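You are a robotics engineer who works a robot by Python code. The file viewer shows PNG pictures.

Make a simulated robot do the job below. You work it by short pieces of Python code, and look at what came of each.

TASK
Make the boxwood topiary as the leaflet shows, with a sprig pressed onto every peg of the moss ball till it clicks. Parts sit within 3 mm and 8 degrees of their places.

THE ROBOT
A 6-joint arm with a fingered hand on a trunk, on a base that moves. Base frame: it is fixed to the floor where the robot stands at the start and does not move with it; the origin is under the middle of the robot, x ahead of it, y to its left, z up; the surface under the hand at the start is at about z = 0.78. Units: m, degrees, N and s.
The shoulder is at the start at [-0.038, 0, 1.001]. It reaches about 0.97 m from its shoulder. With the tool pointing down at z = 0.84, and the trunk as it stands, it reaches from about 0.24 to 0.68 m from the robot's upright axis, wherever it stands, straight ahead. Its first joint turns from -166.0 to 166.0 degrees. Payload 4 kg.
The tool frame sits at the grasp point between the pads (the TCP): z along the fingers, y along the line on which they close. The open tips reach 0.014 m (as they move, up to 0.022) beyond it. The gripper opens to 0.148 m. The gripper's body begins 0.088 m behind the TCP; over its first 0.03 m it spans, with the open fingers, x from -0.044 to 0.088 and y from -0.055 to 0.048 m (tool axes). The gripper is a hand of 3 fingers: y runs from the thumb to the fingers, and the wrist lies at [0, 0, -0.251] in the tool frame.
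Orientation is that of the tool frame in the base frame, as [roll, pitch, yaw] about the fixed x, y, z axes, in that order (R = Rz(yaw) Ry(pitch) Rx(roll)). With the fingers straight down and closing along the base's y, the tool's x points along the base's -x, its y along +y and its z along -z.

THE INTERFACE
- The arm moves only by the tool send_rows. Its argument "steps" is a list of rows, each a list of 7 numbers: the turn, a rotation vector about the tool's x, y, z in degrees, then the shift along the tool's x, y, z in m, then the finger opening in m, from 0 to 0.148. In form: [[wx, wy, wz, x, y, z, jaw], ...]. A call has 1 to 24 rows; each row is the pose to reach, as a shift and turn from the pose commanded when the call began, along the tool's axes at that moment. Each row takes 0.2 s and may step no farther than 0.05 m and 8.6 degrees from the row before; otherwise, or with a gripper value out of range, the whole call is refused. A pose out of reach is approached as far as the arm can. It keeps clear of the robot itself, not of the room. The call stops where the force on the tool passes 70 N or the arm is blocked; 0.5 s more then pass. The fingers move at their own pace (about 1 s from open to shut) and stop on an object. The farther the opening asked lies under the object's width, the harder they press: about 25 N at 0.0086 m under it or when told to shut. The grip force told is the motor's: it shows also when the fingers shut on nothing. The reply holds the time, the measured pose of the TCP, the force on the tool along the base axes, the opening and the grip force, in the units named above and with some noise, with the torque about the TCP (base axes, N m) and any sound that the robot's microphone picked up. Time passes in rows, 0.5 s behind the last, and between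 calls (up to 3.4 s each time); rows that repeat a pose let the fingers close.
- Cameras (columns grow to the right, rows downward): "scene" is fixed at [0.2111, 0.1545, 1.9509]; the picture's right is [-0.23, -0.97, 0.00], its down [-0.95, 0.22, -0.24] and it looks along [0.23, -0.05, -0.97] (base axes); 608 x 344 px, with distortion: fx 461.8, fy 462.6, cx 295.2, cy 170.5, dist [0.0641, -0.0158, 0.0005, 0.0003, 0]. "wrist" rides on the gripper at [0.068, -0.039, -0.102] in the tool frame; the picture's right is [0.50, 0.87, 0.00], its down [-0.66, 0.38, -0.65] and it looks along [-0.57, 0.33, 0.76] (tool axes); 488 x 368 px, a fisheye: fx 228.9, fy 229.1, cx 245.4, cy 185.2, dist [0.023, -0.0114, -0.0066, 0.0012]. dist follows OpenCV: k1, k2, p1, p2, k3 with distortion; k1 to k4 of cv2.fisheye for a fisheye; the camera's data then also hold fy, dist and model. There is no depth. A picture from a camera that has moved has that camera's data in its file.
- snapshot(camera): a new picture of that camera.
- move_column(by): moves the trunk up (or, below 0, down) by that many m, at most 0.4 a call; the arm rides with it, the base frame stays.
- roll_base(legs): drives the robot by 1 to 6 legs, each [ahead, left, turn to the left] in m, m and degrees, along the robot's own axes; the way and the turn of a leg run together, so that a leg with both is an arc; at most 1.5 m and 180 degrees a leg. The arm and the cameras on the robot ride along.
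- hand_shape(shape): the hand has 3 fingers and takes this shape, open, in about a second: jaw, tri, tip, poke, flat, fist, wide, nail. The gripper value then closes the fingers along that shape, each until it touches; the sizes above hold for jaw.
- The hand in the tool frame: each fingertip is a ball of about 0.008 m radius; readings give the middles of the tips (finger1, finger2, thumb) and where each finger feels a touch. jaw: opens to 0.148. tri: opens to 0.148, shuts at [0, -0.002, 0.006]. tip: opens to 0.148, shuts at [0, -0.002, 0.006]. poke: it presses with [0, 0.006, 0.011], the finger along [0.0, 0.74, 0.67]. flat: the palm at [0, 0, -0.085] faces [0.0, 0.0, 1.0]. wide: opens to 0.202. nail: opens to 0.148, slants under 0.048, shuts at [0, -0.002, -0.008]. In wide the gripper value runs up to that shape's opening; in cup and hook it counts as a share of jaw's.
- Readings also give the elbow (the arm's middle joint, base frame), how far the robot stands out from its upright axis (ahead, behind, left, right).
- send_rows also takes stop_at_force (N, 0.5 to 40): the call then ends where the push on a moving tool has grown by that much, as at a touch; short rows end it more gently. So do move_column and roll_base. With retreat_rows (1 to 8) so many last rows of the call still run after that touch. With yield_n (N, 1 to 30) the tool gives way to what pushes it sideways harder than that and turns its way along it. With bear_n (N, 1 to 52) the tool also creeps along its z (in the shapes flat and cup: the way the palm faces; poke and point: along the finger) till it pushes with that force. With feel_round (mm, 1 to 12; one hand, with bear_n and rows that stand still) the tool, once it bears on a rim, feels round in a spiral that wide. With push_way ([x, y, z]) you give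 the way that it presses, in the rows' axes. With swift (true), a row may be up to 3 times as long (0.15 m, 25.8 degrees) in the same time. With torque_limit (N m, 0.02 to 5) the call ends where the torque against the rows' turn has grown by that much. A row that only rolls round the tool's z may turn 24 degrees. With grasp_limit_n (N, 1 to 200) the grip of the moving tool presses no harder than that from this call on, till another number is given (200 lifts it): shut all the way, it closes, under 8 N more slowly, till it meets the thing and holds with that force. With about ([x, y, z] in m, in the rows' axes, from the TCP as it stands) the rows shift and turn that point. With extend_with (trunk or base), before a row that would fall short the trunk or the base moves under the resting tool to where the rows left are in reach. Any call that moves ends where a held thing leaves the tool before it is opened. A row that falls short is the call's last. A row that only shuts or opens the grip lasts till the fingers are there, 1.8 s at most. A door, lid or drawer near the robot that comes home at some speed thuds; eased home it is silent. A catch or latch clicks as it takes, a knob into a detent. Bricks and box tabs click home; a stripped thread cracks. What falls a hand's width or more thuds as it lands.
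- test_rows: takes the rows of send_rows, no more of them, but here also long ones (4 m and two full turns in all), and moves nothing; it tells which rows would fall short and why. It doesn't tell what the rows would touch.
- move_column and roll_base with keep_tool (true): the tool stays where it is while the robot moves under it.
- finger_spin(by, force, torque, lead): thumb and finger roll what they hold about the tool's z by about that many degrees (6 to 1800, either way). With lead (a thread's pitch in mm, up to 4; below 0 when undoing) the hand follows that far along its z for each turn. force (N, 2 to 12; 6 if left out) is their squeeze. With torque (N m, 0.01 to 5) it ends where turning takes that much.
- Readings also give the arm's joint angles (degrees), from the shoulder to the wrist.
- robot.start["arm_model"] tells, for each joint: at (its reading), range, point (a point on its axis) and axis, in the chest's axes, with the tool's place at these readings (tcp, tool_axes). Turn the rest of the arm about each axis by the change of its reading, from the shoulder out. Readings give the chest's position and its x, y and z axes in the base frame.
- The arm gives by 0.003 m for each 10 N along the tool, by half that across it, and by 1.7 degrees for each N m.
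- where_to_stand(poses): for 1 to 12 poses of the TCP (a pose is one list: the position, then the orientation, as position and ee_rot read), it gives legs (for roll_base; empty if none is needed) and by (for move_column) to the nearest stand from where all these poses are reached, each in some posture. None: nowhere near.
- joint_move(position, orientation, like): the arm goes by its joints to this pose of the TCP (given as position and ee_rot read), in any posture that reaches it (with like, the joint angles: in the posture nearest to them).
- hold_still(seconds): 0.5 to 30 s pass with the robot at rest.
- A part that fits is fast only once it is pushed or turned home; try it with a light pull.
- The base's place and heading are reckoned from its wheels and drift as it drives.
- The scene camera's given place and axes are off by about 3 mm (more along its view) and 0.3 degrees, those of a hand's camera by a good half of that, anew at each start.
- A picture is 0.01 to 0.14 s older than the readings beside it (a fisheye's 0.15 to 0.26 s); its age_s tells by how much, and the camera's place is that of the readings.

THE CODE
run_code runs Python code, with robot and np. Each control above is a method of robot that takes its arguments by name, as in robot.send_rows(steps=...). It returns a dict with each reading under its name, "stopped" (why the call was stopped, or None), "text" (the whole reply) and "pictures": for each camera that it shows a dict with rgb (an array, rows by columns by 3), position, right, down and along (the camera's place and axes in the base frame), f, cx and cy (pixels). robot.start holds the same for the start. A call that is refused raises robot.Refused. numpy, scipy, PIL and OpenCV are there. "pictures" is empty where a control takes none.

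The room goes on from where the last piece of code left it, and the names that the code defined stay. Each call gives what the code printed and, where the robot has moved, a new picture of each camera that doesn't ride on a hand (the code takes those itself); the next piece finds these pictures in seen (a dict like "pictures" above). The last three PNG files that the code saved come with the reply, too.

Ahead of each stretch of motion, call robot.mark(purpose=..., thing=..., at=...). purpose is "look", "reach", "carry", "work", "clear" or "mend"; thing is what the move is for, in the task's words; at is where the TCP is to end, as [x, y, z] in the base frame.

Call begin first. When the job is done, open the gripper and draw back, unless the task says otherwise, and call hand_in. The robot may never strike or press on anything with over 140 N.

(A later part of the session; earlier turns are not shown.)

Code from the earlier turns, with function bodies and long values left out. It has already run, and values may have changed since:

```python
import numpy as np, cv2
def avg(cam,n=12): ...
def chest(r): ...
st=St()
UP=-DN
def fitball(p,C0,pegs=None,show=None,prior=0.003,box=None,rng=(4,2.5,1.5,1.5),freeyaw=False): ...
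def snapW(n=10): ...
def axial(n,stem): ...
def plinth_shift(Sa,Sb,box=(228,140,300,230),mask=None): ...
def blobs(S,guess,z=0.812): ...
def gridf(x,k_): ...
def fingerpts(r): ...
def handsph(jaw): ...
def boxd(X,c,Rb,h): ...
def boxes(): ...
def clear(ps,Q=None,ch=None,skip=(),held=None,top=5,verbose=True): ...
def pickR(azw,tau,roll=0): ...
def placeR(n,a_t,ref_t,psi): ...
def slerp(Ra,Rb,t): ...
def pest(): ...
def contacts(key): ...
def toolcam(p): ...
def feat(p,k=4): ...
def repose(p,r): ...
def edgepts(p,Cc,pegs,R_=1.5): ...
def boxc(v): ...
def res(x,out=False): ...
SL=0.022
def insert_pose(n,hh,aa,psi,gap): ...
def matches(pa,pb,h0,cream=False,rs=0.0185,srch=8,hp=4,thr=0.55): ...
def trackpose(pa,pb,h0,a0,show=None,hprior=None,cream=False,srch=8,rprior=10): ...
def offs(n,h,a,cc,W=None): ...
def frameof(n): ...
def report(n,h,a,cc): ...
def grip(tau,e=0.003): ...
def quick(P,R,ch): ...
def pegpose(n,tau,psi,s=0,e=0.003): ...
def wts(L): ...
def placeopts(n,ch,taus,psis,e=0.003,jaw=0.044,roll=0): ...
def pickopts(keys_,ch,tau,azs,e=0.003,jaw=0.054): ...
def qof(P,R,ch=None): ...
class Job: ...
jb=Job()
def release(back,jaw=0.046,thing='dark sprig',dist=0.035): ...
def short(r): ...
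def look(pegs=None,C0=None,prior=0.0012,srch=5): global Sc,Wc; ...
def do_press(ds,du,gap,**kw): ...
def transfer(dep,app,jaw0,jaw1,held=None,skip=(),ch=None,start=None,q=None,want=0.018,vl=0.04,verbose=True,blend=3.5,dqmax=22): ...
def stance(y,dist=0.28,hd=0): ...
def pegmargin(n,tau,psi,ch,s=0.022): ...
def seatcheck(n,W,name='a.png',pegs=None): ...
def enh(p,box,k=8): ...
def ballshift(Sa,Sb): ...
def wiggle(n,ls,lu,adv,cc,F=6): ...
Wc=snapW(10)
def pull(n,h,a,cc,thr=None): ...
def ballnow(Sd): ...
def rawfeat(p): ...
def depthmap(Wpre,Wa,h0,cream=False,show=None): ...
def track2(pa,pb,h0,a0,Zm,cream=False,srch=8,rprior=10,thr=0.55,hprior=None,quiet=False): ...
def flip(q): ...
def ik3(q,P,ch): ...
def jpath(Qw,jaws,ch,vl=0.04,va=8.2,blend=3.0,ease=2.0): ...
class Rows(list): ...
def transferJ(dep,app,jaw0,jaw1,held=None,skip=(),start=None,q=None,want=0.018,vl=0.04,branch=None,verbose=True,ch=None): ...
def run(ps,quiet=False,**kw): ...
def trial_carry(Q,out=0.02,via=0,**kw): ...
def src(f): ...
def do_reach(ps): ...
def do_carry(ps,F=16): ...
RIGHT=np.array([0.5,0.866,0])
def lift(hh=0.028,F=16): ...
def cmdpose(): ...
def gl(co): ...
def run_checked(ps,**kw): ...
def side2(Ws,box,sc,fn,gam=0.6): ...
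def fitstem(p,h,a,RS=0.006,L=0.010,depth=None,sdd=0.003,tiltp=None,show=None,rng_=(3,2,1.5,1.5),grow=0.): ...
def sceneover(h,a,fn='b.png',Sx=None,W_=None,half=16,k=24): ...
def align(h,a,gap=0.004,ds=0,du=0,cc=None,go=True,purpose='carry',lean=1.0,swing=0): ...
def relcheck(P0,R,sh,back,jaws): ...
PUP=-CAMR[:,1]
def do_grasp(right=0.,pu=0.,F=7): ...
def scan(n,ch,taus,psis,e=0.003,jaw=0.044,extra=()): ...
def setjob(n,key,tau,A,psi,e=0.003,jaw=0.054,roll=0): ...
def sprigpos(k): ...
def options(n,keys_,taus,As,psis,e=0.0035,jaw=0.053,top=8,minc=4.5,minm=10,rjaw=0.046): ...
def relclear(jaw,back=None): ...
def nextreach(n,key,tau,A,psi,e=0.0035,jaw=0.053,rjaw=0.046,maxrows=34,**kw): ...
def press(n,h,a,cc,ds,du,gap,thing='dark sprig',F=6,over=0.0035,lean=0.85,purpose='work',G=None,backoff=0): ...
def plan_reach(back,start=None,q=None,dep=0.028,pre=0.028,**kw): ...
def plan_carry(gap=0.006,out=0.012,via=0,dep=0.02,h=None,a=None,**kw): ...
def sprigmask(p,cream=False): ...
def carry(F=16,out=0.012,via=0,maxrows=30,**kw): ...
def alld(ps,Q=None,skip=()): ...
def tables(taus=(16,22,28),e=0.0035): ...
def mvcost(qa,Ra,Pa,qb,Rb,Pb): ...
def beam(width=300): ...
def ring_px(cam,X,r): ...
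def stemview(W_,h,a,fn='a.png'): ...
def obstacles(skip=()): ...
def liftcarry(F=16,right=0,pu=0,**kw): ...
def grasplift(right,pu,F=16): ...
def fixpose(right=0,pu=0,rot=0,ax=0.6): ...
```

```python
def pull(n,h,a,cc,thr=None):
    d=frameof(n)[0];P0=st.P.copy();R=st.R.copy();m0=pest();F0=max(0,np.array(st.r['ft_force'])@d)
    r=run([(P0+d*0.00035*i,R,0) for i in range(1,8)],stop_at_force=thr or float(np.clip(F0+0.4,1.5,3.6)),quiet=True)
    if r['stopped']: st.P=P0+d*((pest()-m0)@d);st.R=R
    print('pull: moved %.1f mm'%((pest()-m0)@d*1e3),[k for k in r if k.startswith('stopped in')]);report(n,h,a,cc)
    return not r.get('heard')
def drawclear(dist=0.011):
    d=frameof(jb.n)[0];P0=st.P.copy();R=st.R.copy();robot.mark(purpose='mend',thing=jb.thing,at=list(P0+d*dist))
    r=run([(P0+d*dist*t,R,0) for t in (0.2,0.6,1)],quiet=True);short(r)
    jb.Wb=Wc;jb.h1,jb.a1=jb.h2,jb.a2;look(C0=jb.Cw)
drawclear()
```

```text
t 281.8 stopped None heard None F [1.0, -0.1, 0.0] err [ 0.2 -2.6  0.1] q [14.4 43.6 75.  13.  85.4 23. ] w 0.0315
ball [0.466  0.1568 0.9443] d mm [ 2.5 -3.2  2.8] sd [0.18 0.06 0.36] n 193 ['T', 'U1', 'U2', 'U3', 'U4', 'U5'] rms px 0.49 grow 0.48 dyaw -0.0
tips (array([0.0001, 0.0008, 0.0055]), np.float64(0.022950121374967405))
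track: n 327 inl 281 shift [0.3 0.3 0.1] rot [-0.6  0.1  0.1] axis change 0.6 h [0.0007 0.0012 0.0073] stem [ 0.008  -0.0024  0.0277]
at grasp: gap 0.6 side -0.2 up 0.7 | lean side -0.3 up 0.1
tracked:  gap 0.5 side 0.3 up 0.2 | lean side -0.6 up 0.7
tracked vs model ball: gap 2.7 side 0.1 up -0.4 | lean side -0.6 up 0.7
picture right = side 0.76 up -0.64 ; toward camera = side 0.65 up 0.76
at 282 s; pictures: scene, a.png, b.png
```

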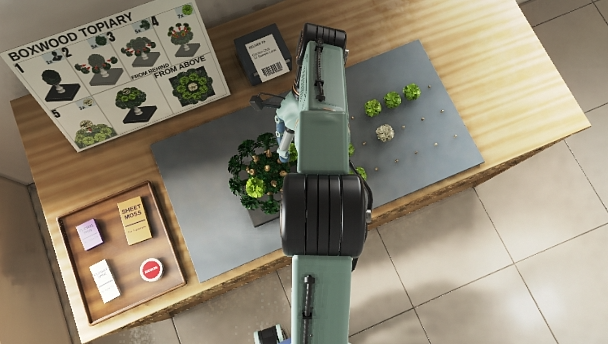

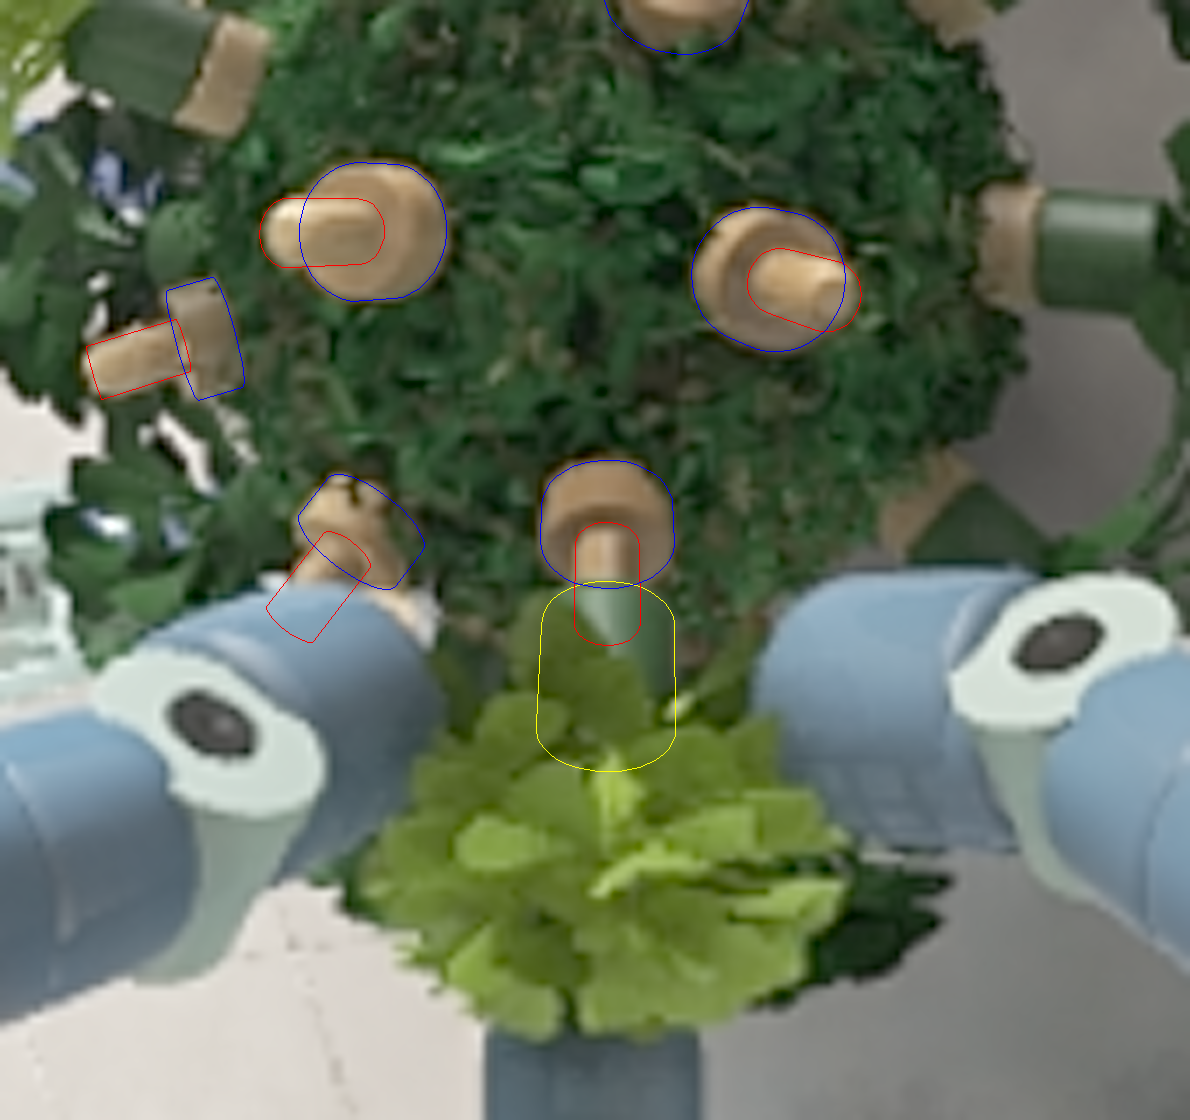

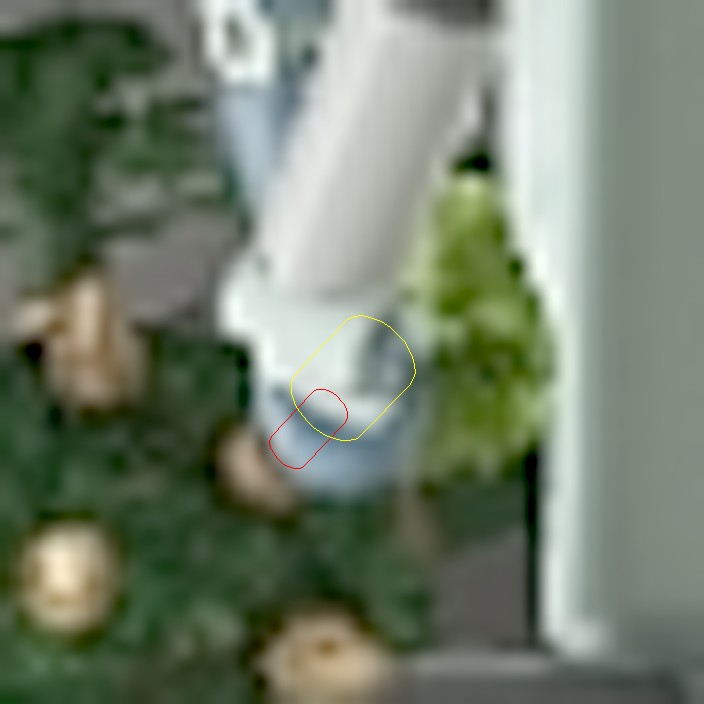

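```python
do_press(0,0,4.0,F=7,lean=0.5,over=0.007,purpose='mend')
```

```text
press: turned 0.4 tips [[0.0202, 0.0118, 0.0044], [-0.0197, 0.0125, 0.0059], [-0.0001, -0.0215, 0.0056]] grip 15.6 ['stopped in row 12'] 13
  seat gap -1.1 side 0.7 up 1.0 | F out 2.8 side -0.6 up 1.0 | heard snap | stopped True
pull: moved 0.5 mm ['stopped in row 7']
  seat gap -0.6 side 0.5 up 0.8 | F out -1.3 side -0.5 up 0.3 | heard None | stopped True
HOME ['L3', 'L4', 'L2', 'L1', 'L0', 'L6', 'L5', 'L7', 'L8', 'L9', 'U6', 'U2']
plinth corners px [(-3.82, -4.36, 0.867), (0.37, -0.82, 0.95), (-0.19, 0.73, 0.505), None]
at 287 s; pictures: scene, a.png, b.png
```

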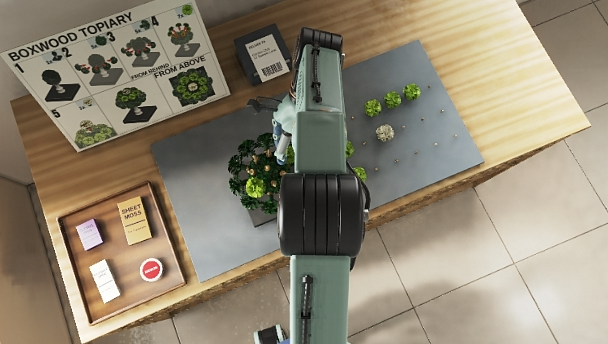

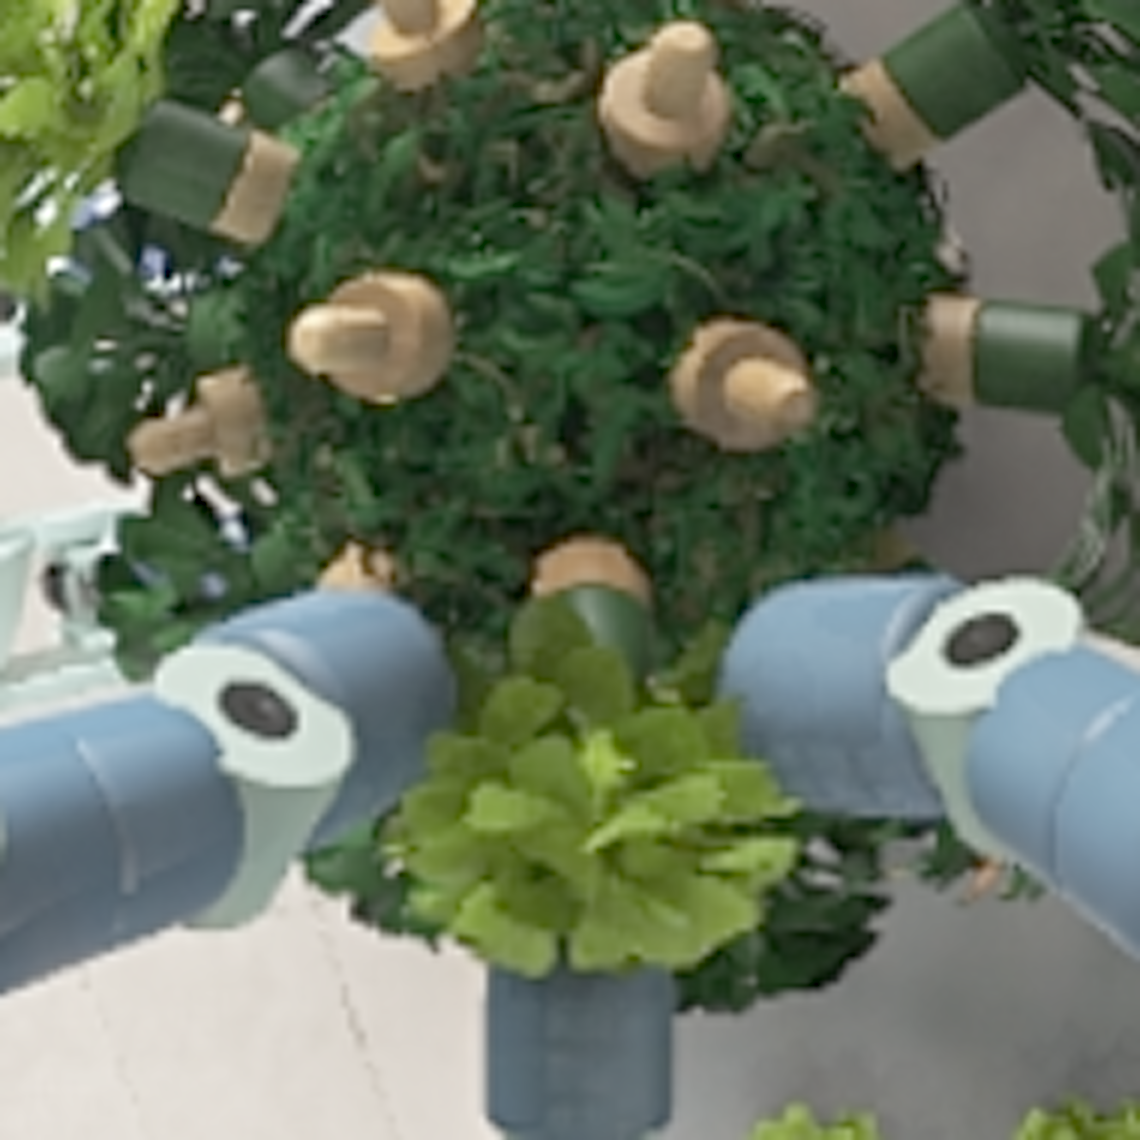

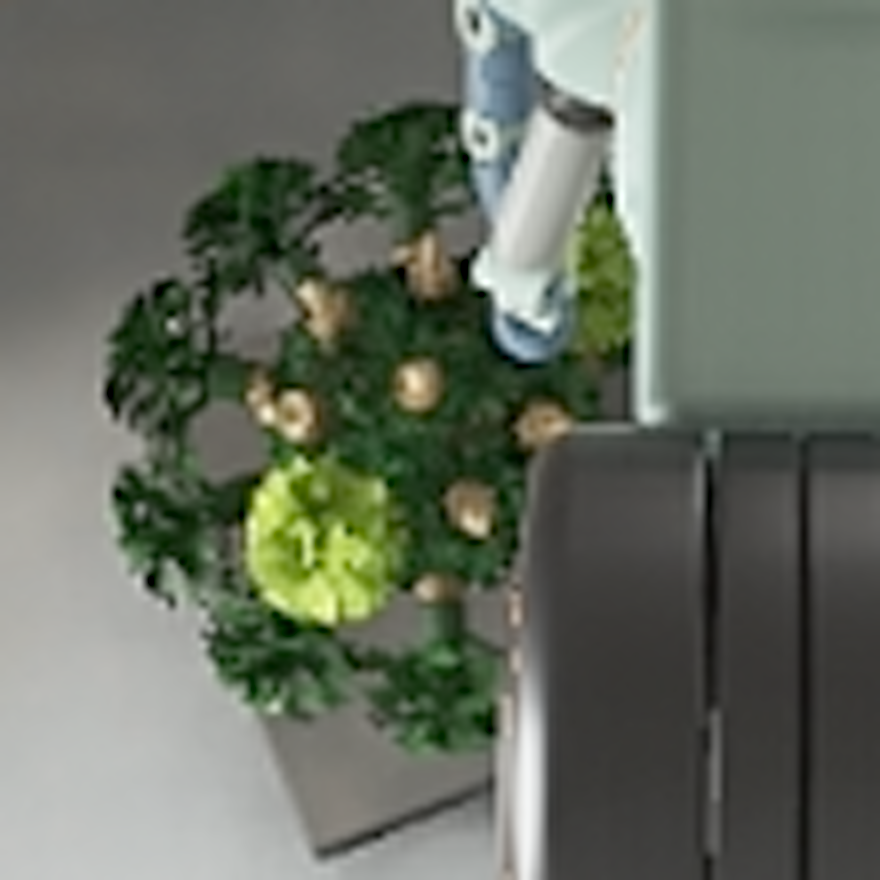

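```python
CS=ballnow(avg('scene',12));print(CS)
CS=np.array([0.4636,0.1578,0.9432]);OFF=np.array([0.0012,0.0009,-0.0003]);C=CS+OFF
nextreach('U0',(1,0),28,25,-50,e=0.003,jaw=0.049,rjaw=0.043)
```

```text
[0.4626 0.1583 0.9432]
release [[('sU2', 2.1), ('U3', 14.0)], [('sU2', 2.5), ('U3', 16.3)], [('sU2', 6.4), ('U3', 24.2)], [('sU2', 19.7), ('U3', 41.5)]]
q pick [ 15.  68.  59. -17.  71.  89.] q place [ 22.  16. 132.  64.  37.  74.] clear mm: [('mat', 8.3, 'row0/s0'), ('(0, 0)', 25.5, 'row0/s12'), ('(2, 2)', 55.1, 'row0/s8')]
bow (0.025, 0.025, 1, 1) mid clearance 26 rows [11] margins [150.  52.  53. 147.  24.  84.] end [ 14.  66.  57. -17.  75.  88.]
clear mm: [('(1, 0)', 18.3, 'row10/s12'), ('sU2', 20.7, 'row2/s24'), ('sL5', 30.8, 'row5/s26'), ('mat', 33.0, 'row10/s0')]
released None None [0.1, 0.5, 0.2] None
  q [ 14.  66.  57. -17.  75.  88.] err [-1.2 -2.1  1.1] 0.2 None None
t 291.5 stopped None heard None F [-0.1, 0.0, 0.7] err [-1.2 -2.1  1.1] q [ 14.1  66.3  57.1 -16.8  74.9  88.5] w 0.0491
[[-1.7433 -2.0624  1.0282]
 [ 0.0389 -1.356   2.6137]
 [-0.6153 -2.2268  1.2224]]
at 292 s; pictures: scene, c.png, b.png
```

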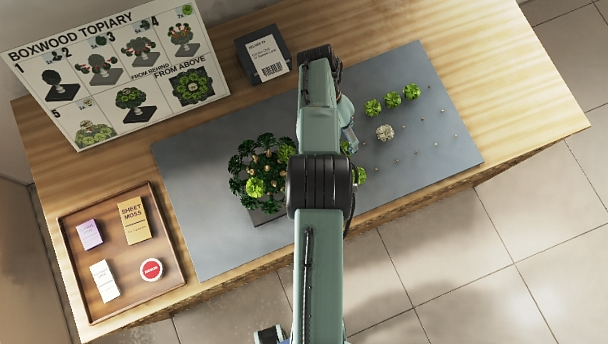

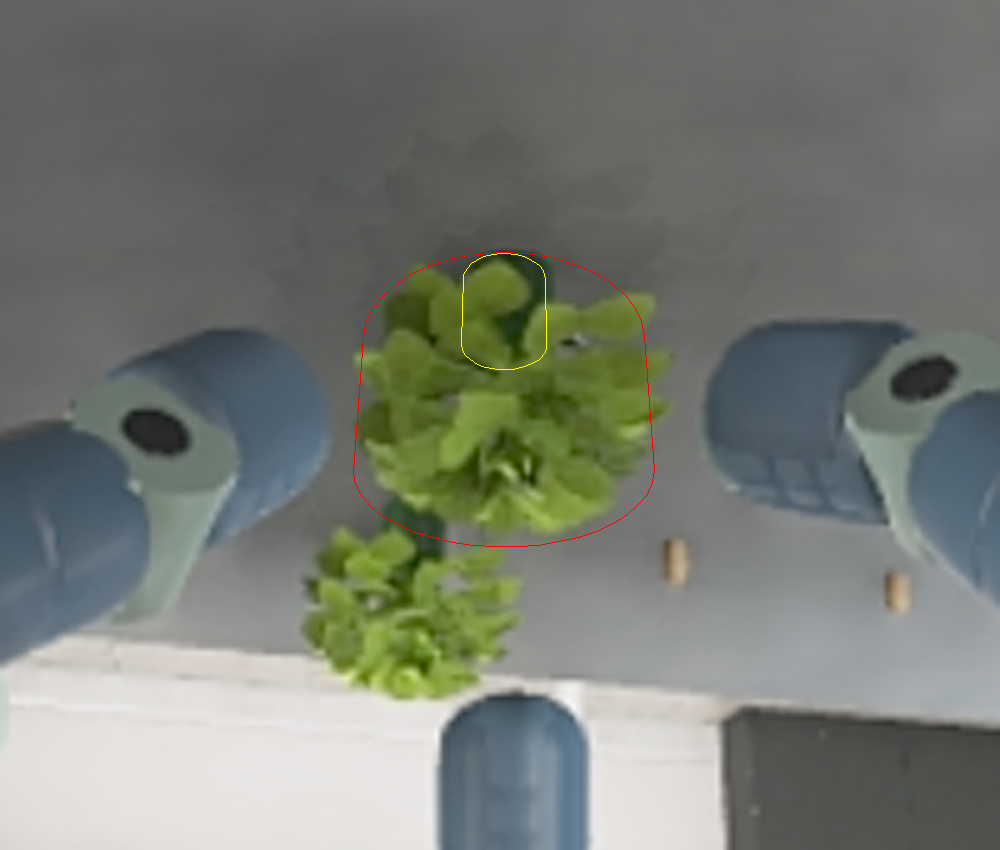

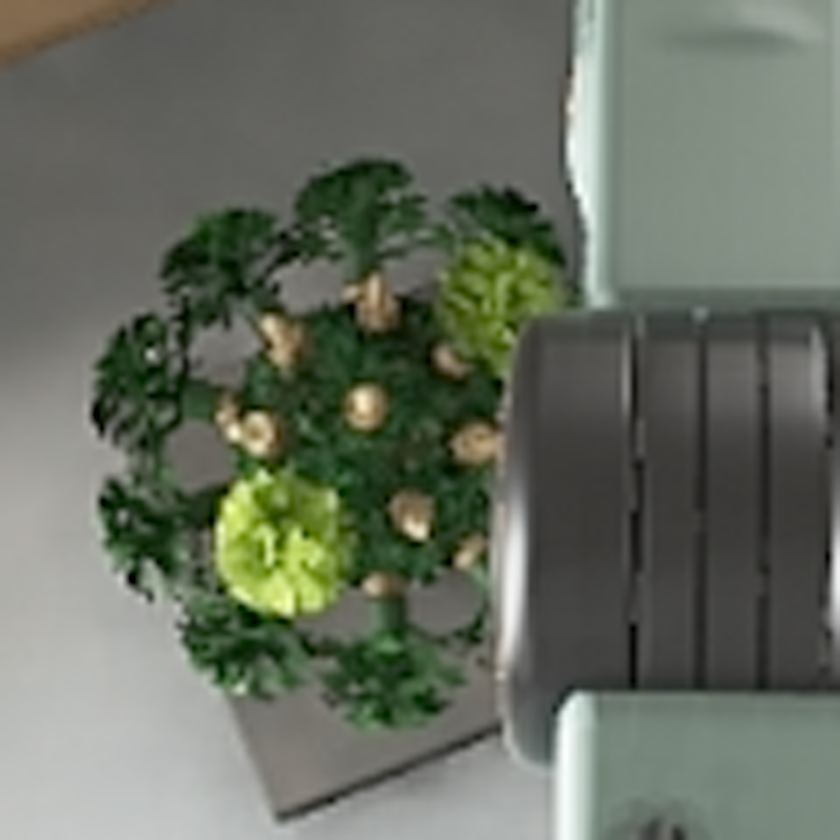

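```python
grasplift(0.6,0.0)
```

```text
t 292.9 stopped None heard None F [0.4, 0.2, 0.7] err [ 0.7 -2.8  1. ] q [ 14.7  68.   58.5 -17.2  71.7  88.9] w 0.0491
off target [ 1.4 -1.1 -0.4] None
t 294.3 stopped None heard None F [0.4, -0.2, 0.4] err [ 0.8 -2.8  1.1] q [ 14.7  68.   58.5 -17.2  71.7  88.9] w 0.0328
tips [[0.02, 0.011, 0.0052], [-0.0203, 0.0117, 0.0067], [-0.0002, -0.0237, 0.0056]] circ (array([-0.0004, -0.0004,  0.0058]), np.float64(0.023328198281712287)) h0 [-0.0013 -0.0008  0.0084] grip 5.2
track: n 343 inl 313 shift [ 0.3  0.6 -0.1] rot [ 0.1 -0.  -0.2] axis change 0.1 h [-0.0011 -0.0002  0.0083] stem [ 0.0078 -0.0054  0.0278]
t 295.6 stopped None heard None F [0.0, 0.5, 0.0] err [ 0.9 -2.9  1.8] q [ 14.8  64.6  60.5 -17.1  73.   88.4] w 0.0329
tips (array([-0.0003, -0.0001,  0.0048]), np.float64(0.021773456472539497))
track: n 300 inl 294 shift [-0.   0.1 -0. ] rot [-0.3 -0.1 -0.1] axis change 0.3 h [-0.0011 -0.0001  0.0083] stem [ 0.0077 -0.0052  0.0278]
grip 11.1
at 296 s; pictures: scene, c.png, b.png, a.png
```

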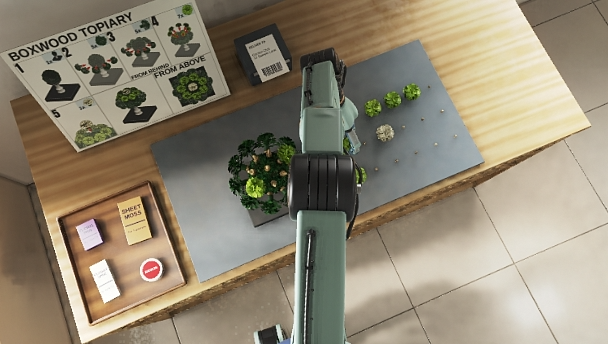

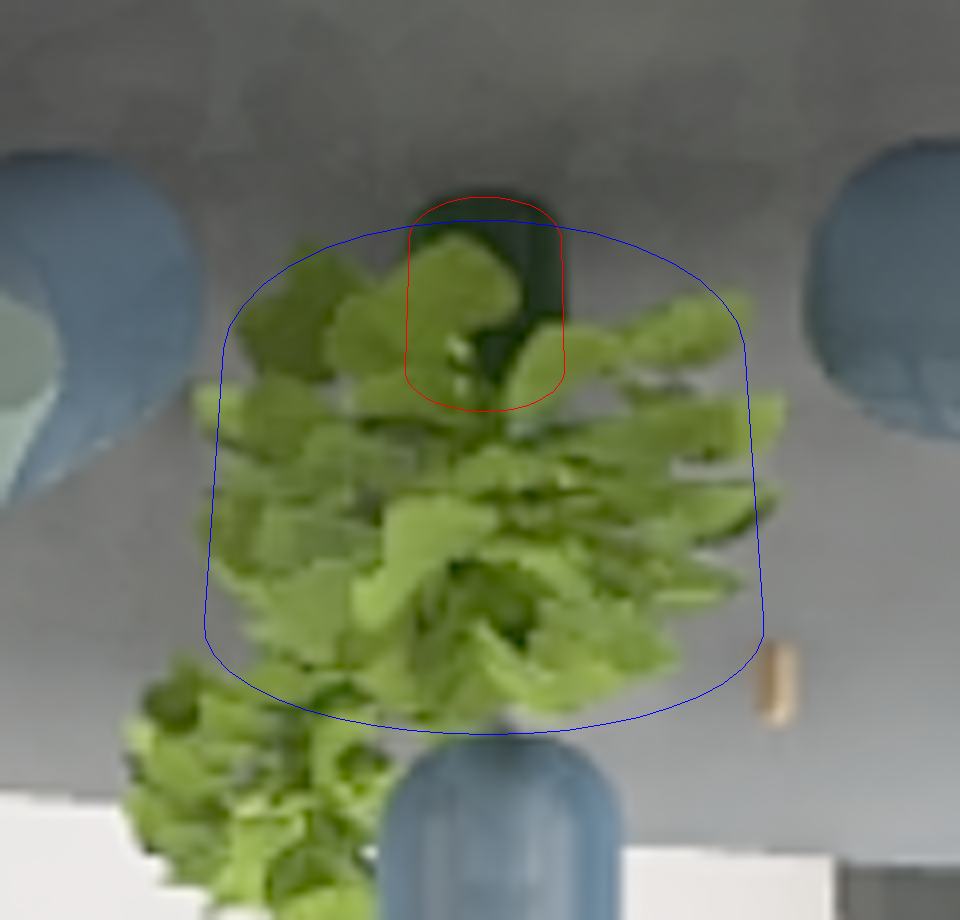

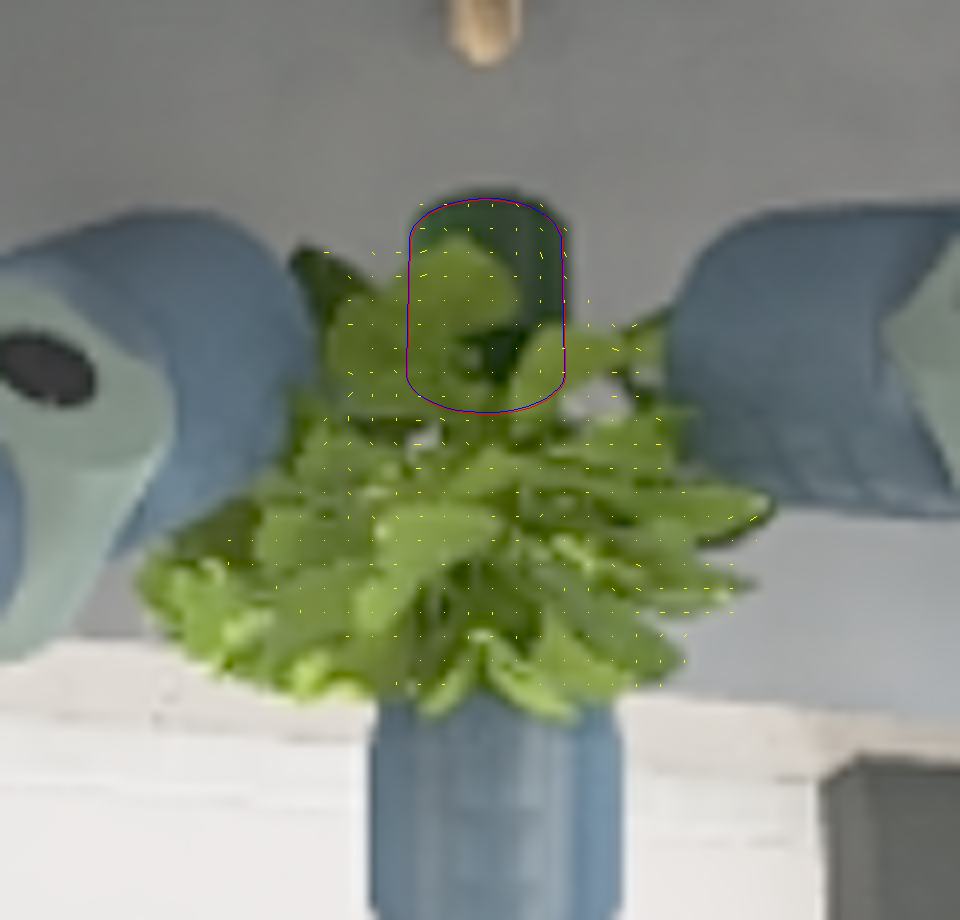

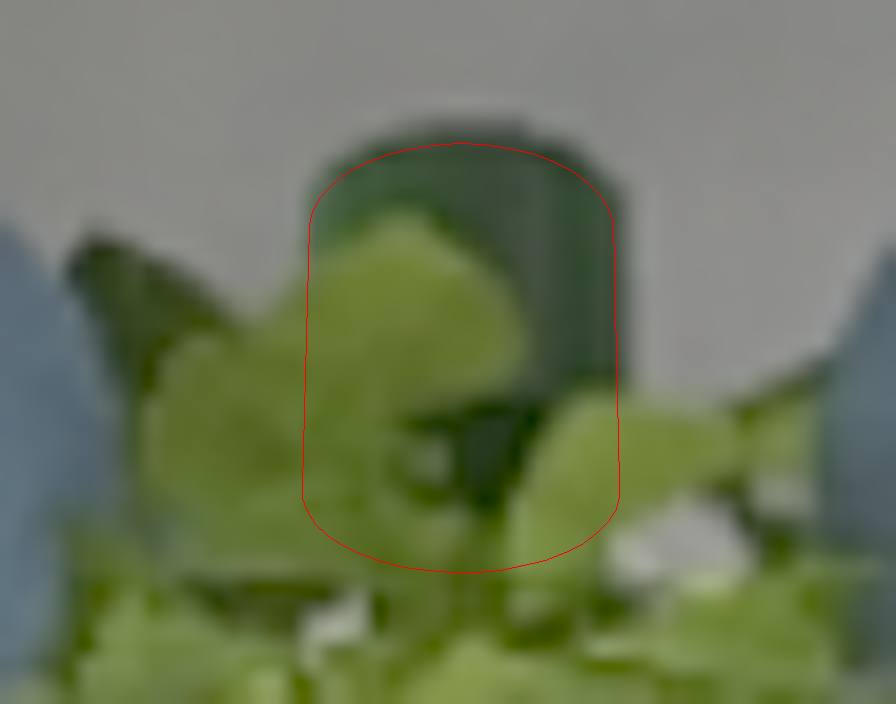

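```python
fixpose(0.3,0.7)
carry(via=UP*0.0,out=0.012)
```

```text
h [-0.0006 -0.      0.0089]
bow (0.05, 0.025, 1, 1) mid clearance 27 rows [13] margins [136.  55.  13. 103.  42.  84.] end [ 24.  11. 134.  61.  39.  76.]
clear mm: [('sU6', 20.3, 'row12/s43'), ('sL4', 26.5, 'row4/s28'), ('sL3', 27.0, 'row8/s44'), ('ball', 28.0, 'row12/s44')]
cuts [15]
  q [ 23.  13. 133.  62.  38.  75.] err [ 1.  -2.4  1.4] 0.1 None None
t 299.0 stopped None heard None F [-0.4, -0.5, -0.5] err [ 1.  -2.4  1.4] q [ 23.4  13.2 132.8  62.3  37.9  75.3] w 0.0307
ball [0.4661 0.159  0.9429] d mm [ 1.3  0.3 -0. ] sd [0.11 0.26 0.39] n 138 ['T', 'U0', 'U1', 'U3'] rms px 0.56 grow 0.46 dyaw 0.0
tips (array([-0.0003,  0.0001,  0.005 ]), np.float64(0.021675603118168966))
track: n 172 inl 111 shift [0.7 0.2 0.3] rot [-0.2 -0.7 -0.5] axis change 0.8 h [0.0001 0.0002 0.0092] stem [ 0.0086 -0.0049  0.0288]
at grasp: gap 8.1 side 2.8 up 0.7 | lean side -0.1 up -0.0
tracked:  gap 7.6 side 3.1 up 0.4 | lean side 0.7 up 0.2
tracked vs model ball: gap 6.6 side 3.0 up 1.3 | lean side 0.7 up 0.2
picture right = side 0.65 up -0.76 ; toward camera = side 0.77 up 0.64
grip 11.3
at 299 s; pictures: scene, a.png, b.png
```

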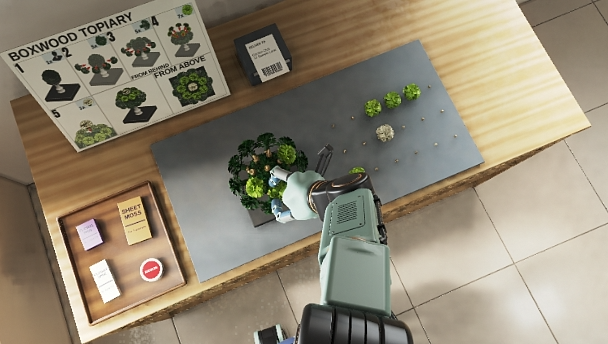

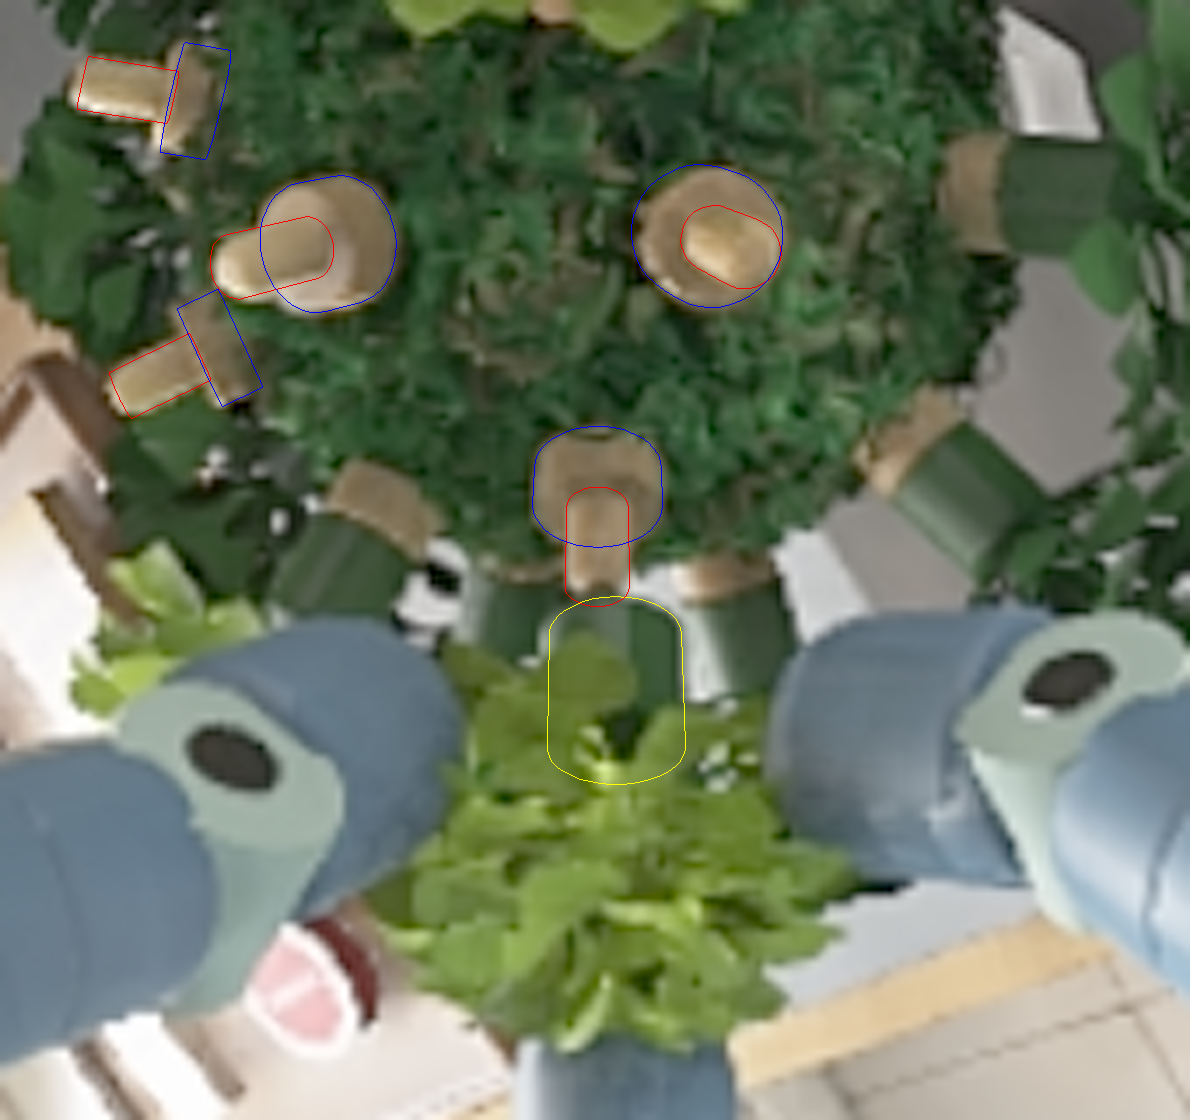

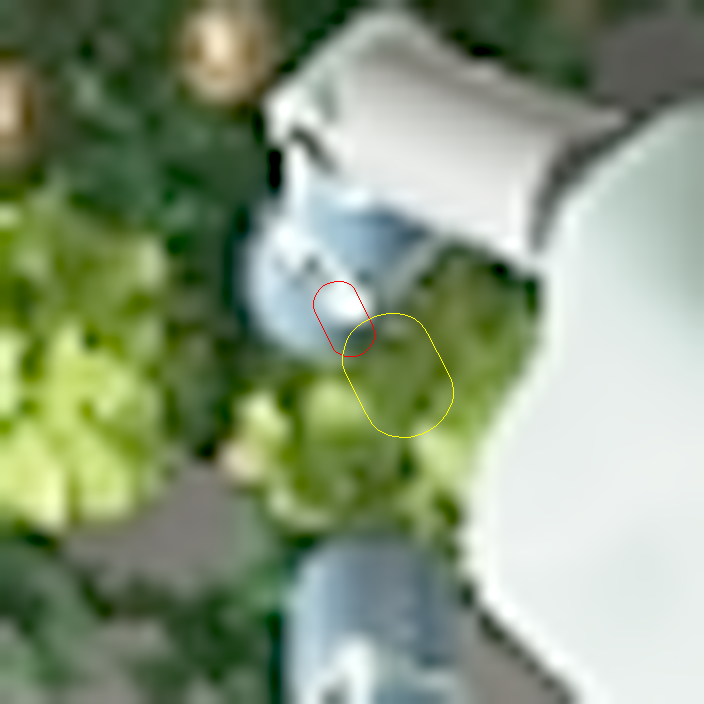

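```python
do_press(-2.9,-0.6,7.4,F=7,lean=0.6,over=0.0055)
```

```text
press: turned 0.4 tips [[0.0189, 0.0125, 0.0046], [-0.0189, 0.0119, 0.0056], [0.0003, -0.0216, 0.0048]] grip 15.9 ['stopped in row 12'] 12
  seat gap 0.5 side 0.0 up -0.2 | F out 1.3 side 0.8 up -0.1 | heard snap | stopped True
pull: moved 0.2 mm ['stopped in row 3']
  seat gap 0.6 side -0.2 up -0.6 | F out -0.2 side 0.6 up 0.6 | heard None | stopped True
HOME ['L3', 'L4', 'L2', 'L1', 'L0', 'L6', 'L5', 'L7', 'L8', 'L9', 'U6', 'U2', 'U0']
plinth corners px [(-4.0, -4.24, 0.916), (0.37, -0.8, 0.95), None, None]
at 303 s; pictures: scene, a.png, b.png
```

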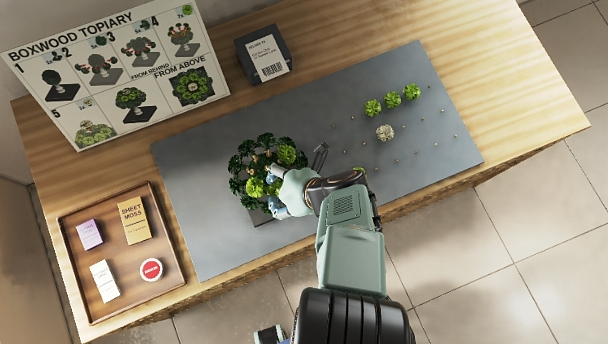

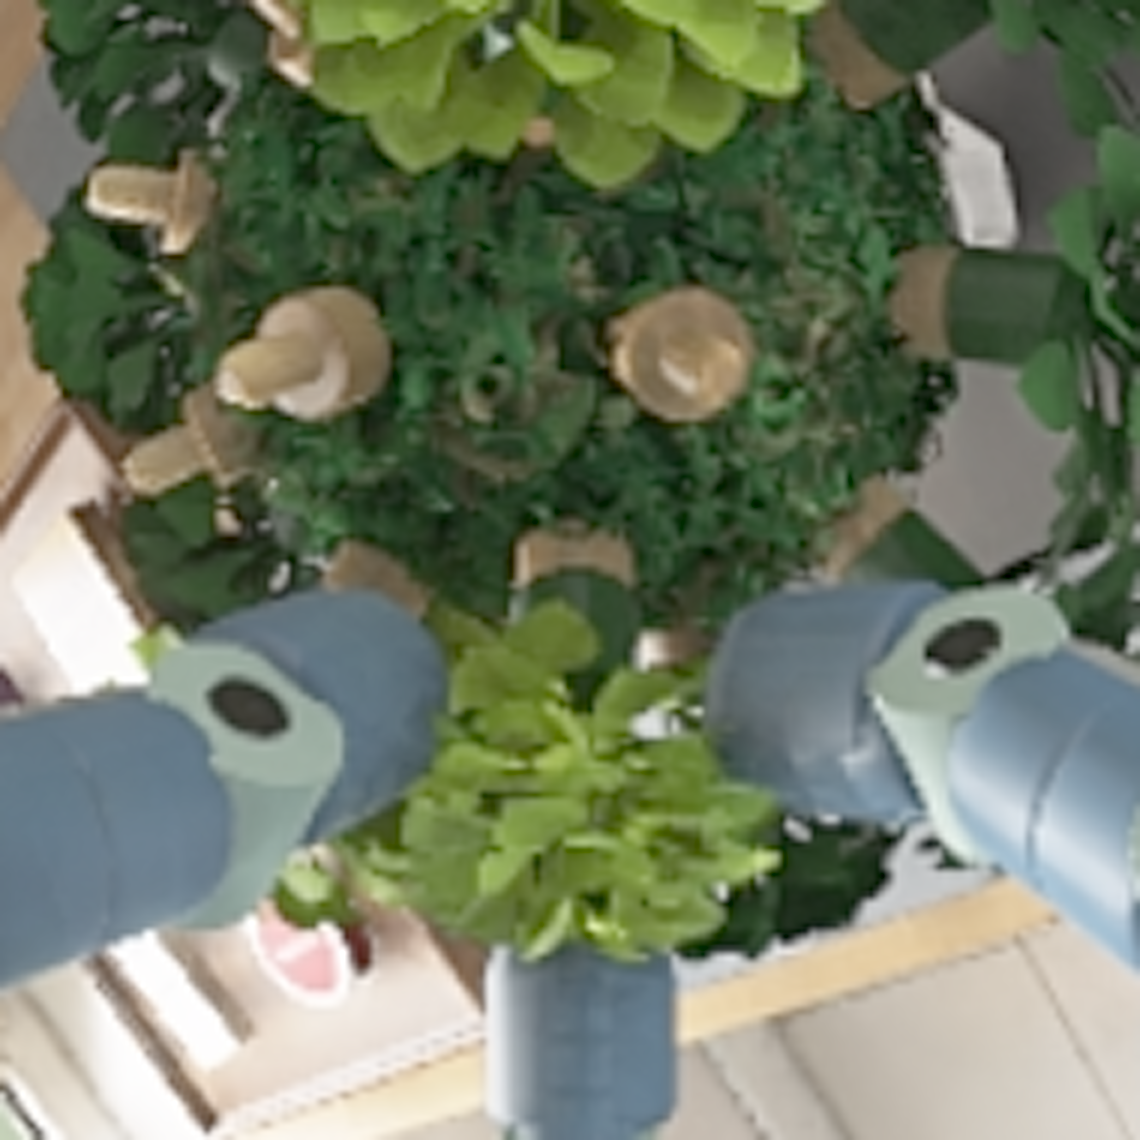

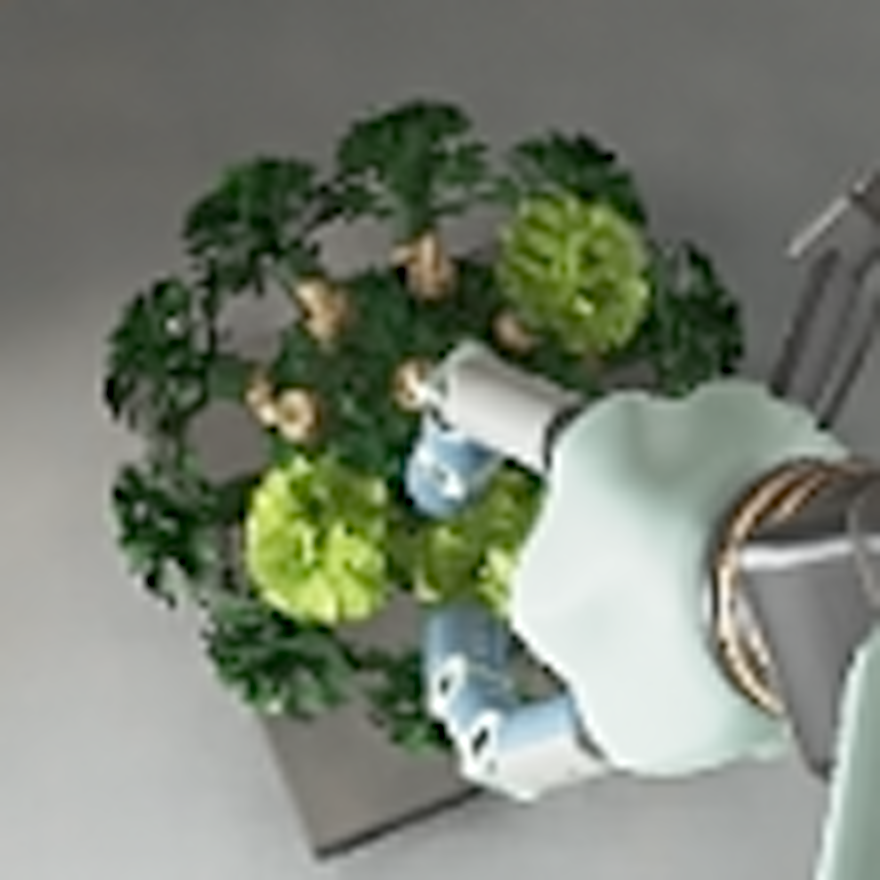

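```python
placeopts('U1',chest(st.r),(22,),(-80,-75,-70,-65,-60),jaw=0.043)
nextreach('U1',(0,0),22,340,-70,e=0.003,jaw=0.049,rjaw=0.043)
```

```text
U1 tau 22    40/8   41/10   43/11    44/9    43/7
release [[('sU0', 3.2), ('sU6', 11.9)], [('sU0', 3.9), ('sU6', 14.6)], [('sU0', 8.2), ('sU6', 22.9)], [('sU0', 21.9), ('sU6', 40.0)]]
q pick [ 26.  59.  78.  -0.  61. 114.] q place [ 27.  34. 102.  39.  69.  69.] clear mm: [('mat', 9.9, 'row0/s0'), ('(1, 2)', 53.8, 'row0/s8'), ('(2, 2)', 65.1, 'row0/s41')]
bow (0, 0, 1, 1) mid clearance 20 rows [10] margins [135.  61.  17. 108.  48.  58.] end [ 26.  57.  76.  -0.  64. 114.]
clear mm: [('(0, 0)', 18.3, 'row9/s0'), ('sL4', 19.8, 'row3/s24'), ('sL3', 20.0, 'row3/s24'), ('sU2', 20.8, 'row2/s25')]
released None None [-0.3, 0.7, 0.5] None
  q [ 26.  58.  75.  -0.  65. 114.] err [ 0.9 -3.   1.8] 0.2 None None
t 307.4 stopped None heard None F [0.2, 0.6, -0.5] err [ 0.9 -3.   1.8] q [ 26.1  57.7  74.9  -0.3  65.2 113.5] w 0.0495
[[ 1.0722 -2.5391  2.4136]
 [ 0.8679 -3.1486  2.7111]
 [ 0.7206 -3.4773  1.2725]]
at 307 s; pictures: scene, c.png, b.png
```

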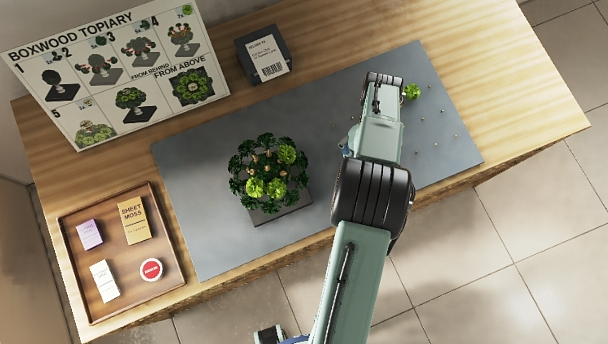

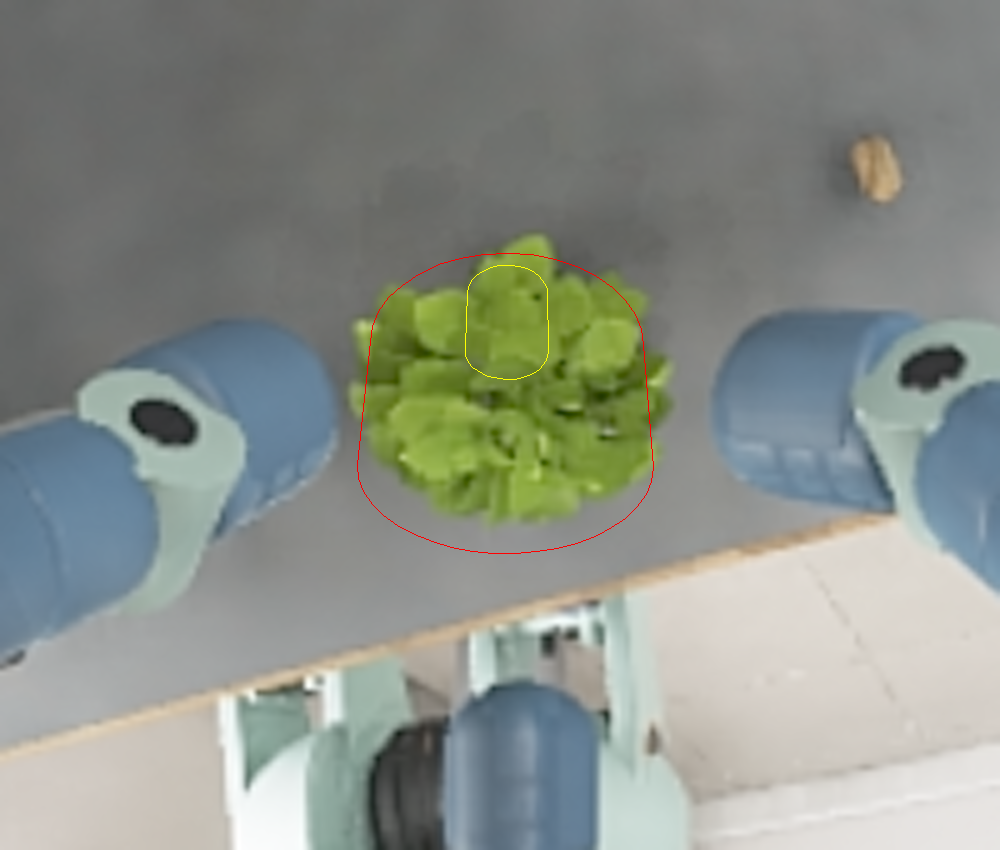

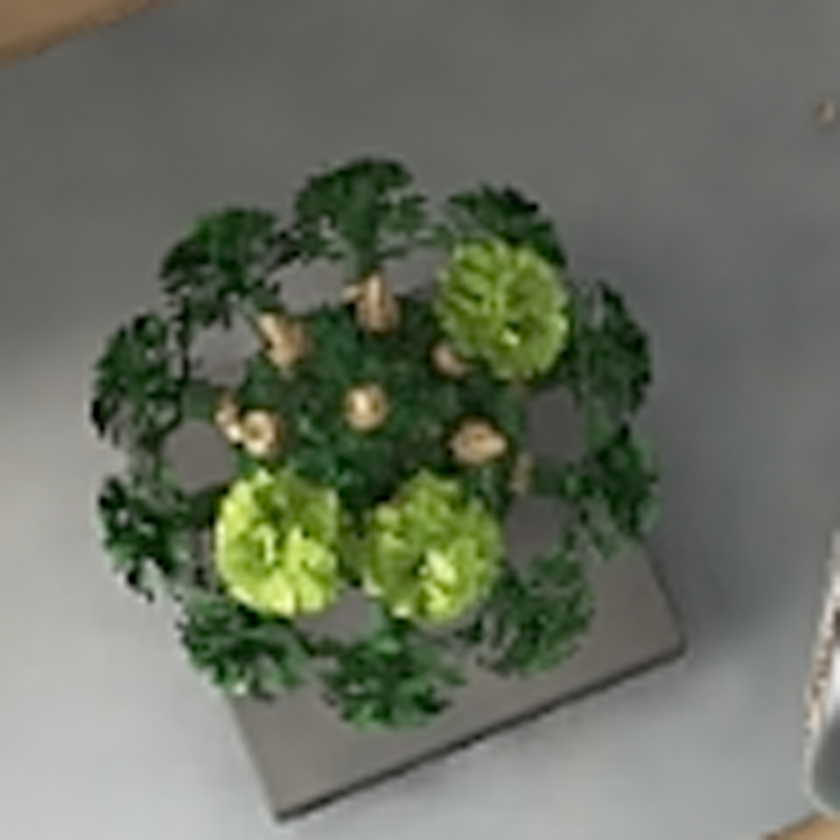

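```python
grasplift(0.4,0.4)
```

```text
t 308.6 stopped None heard None F [-0.1, -0.8, -0.7] err [ 0.9 -2.2  0.5] q [ 25.9  59.3  77.4  -0.2  61.  113.7] w 0.0495
off target [ 0.1  0.5 -1.4] None
t 310.0 stopped None heard None F [0.0, 0.2, 1.4] err [ 0.8 -2.2  0.7] q [ 25.9  59.3  77.4  -0.2  61.  113.7] w 0.0326
tips [[0.0208, 0.0126, 0.005], [-0.0208, 0.0116, 0.0054], [0.0001, -0.0231, 0.0063]] circ (array([0.0003, 0.0006, 0.0056]), np.float64(0.023756487664324245)) h0 [0.0003 0.0003 0.0078] grip 7.0
track: n 314 inl 242 shift [-1.1  0.9 -0.9] rot [-0.1  0.1  1.2] axis change 0.5 h [-0.0008  0.0012  0.0069] stem [ 0.0064 -0.0027  0.0273]
t 311.2 stopped None heard None F [0.3, 0.3, 0.2] err [-0.1 -2.9  2.8] q [ 26.1  55.8  79.   -0.2  62.8 113.5] w 0.0318
tips (array([0.0011, 0.001 , 0.0052]), np.float64(0.02289336594447562))
track: n 316 inl 289 shift [ 0.2  0.6 -0. ] rot [-0.2 -0.1  0.2] axis change 0.2 h [-0.0006  0.0018  0.0068] stem [ 0.0066 -0.002   0.0273]
grip 16.3
at 311 s; pictures: scene, c.png, b.png, a.png
```

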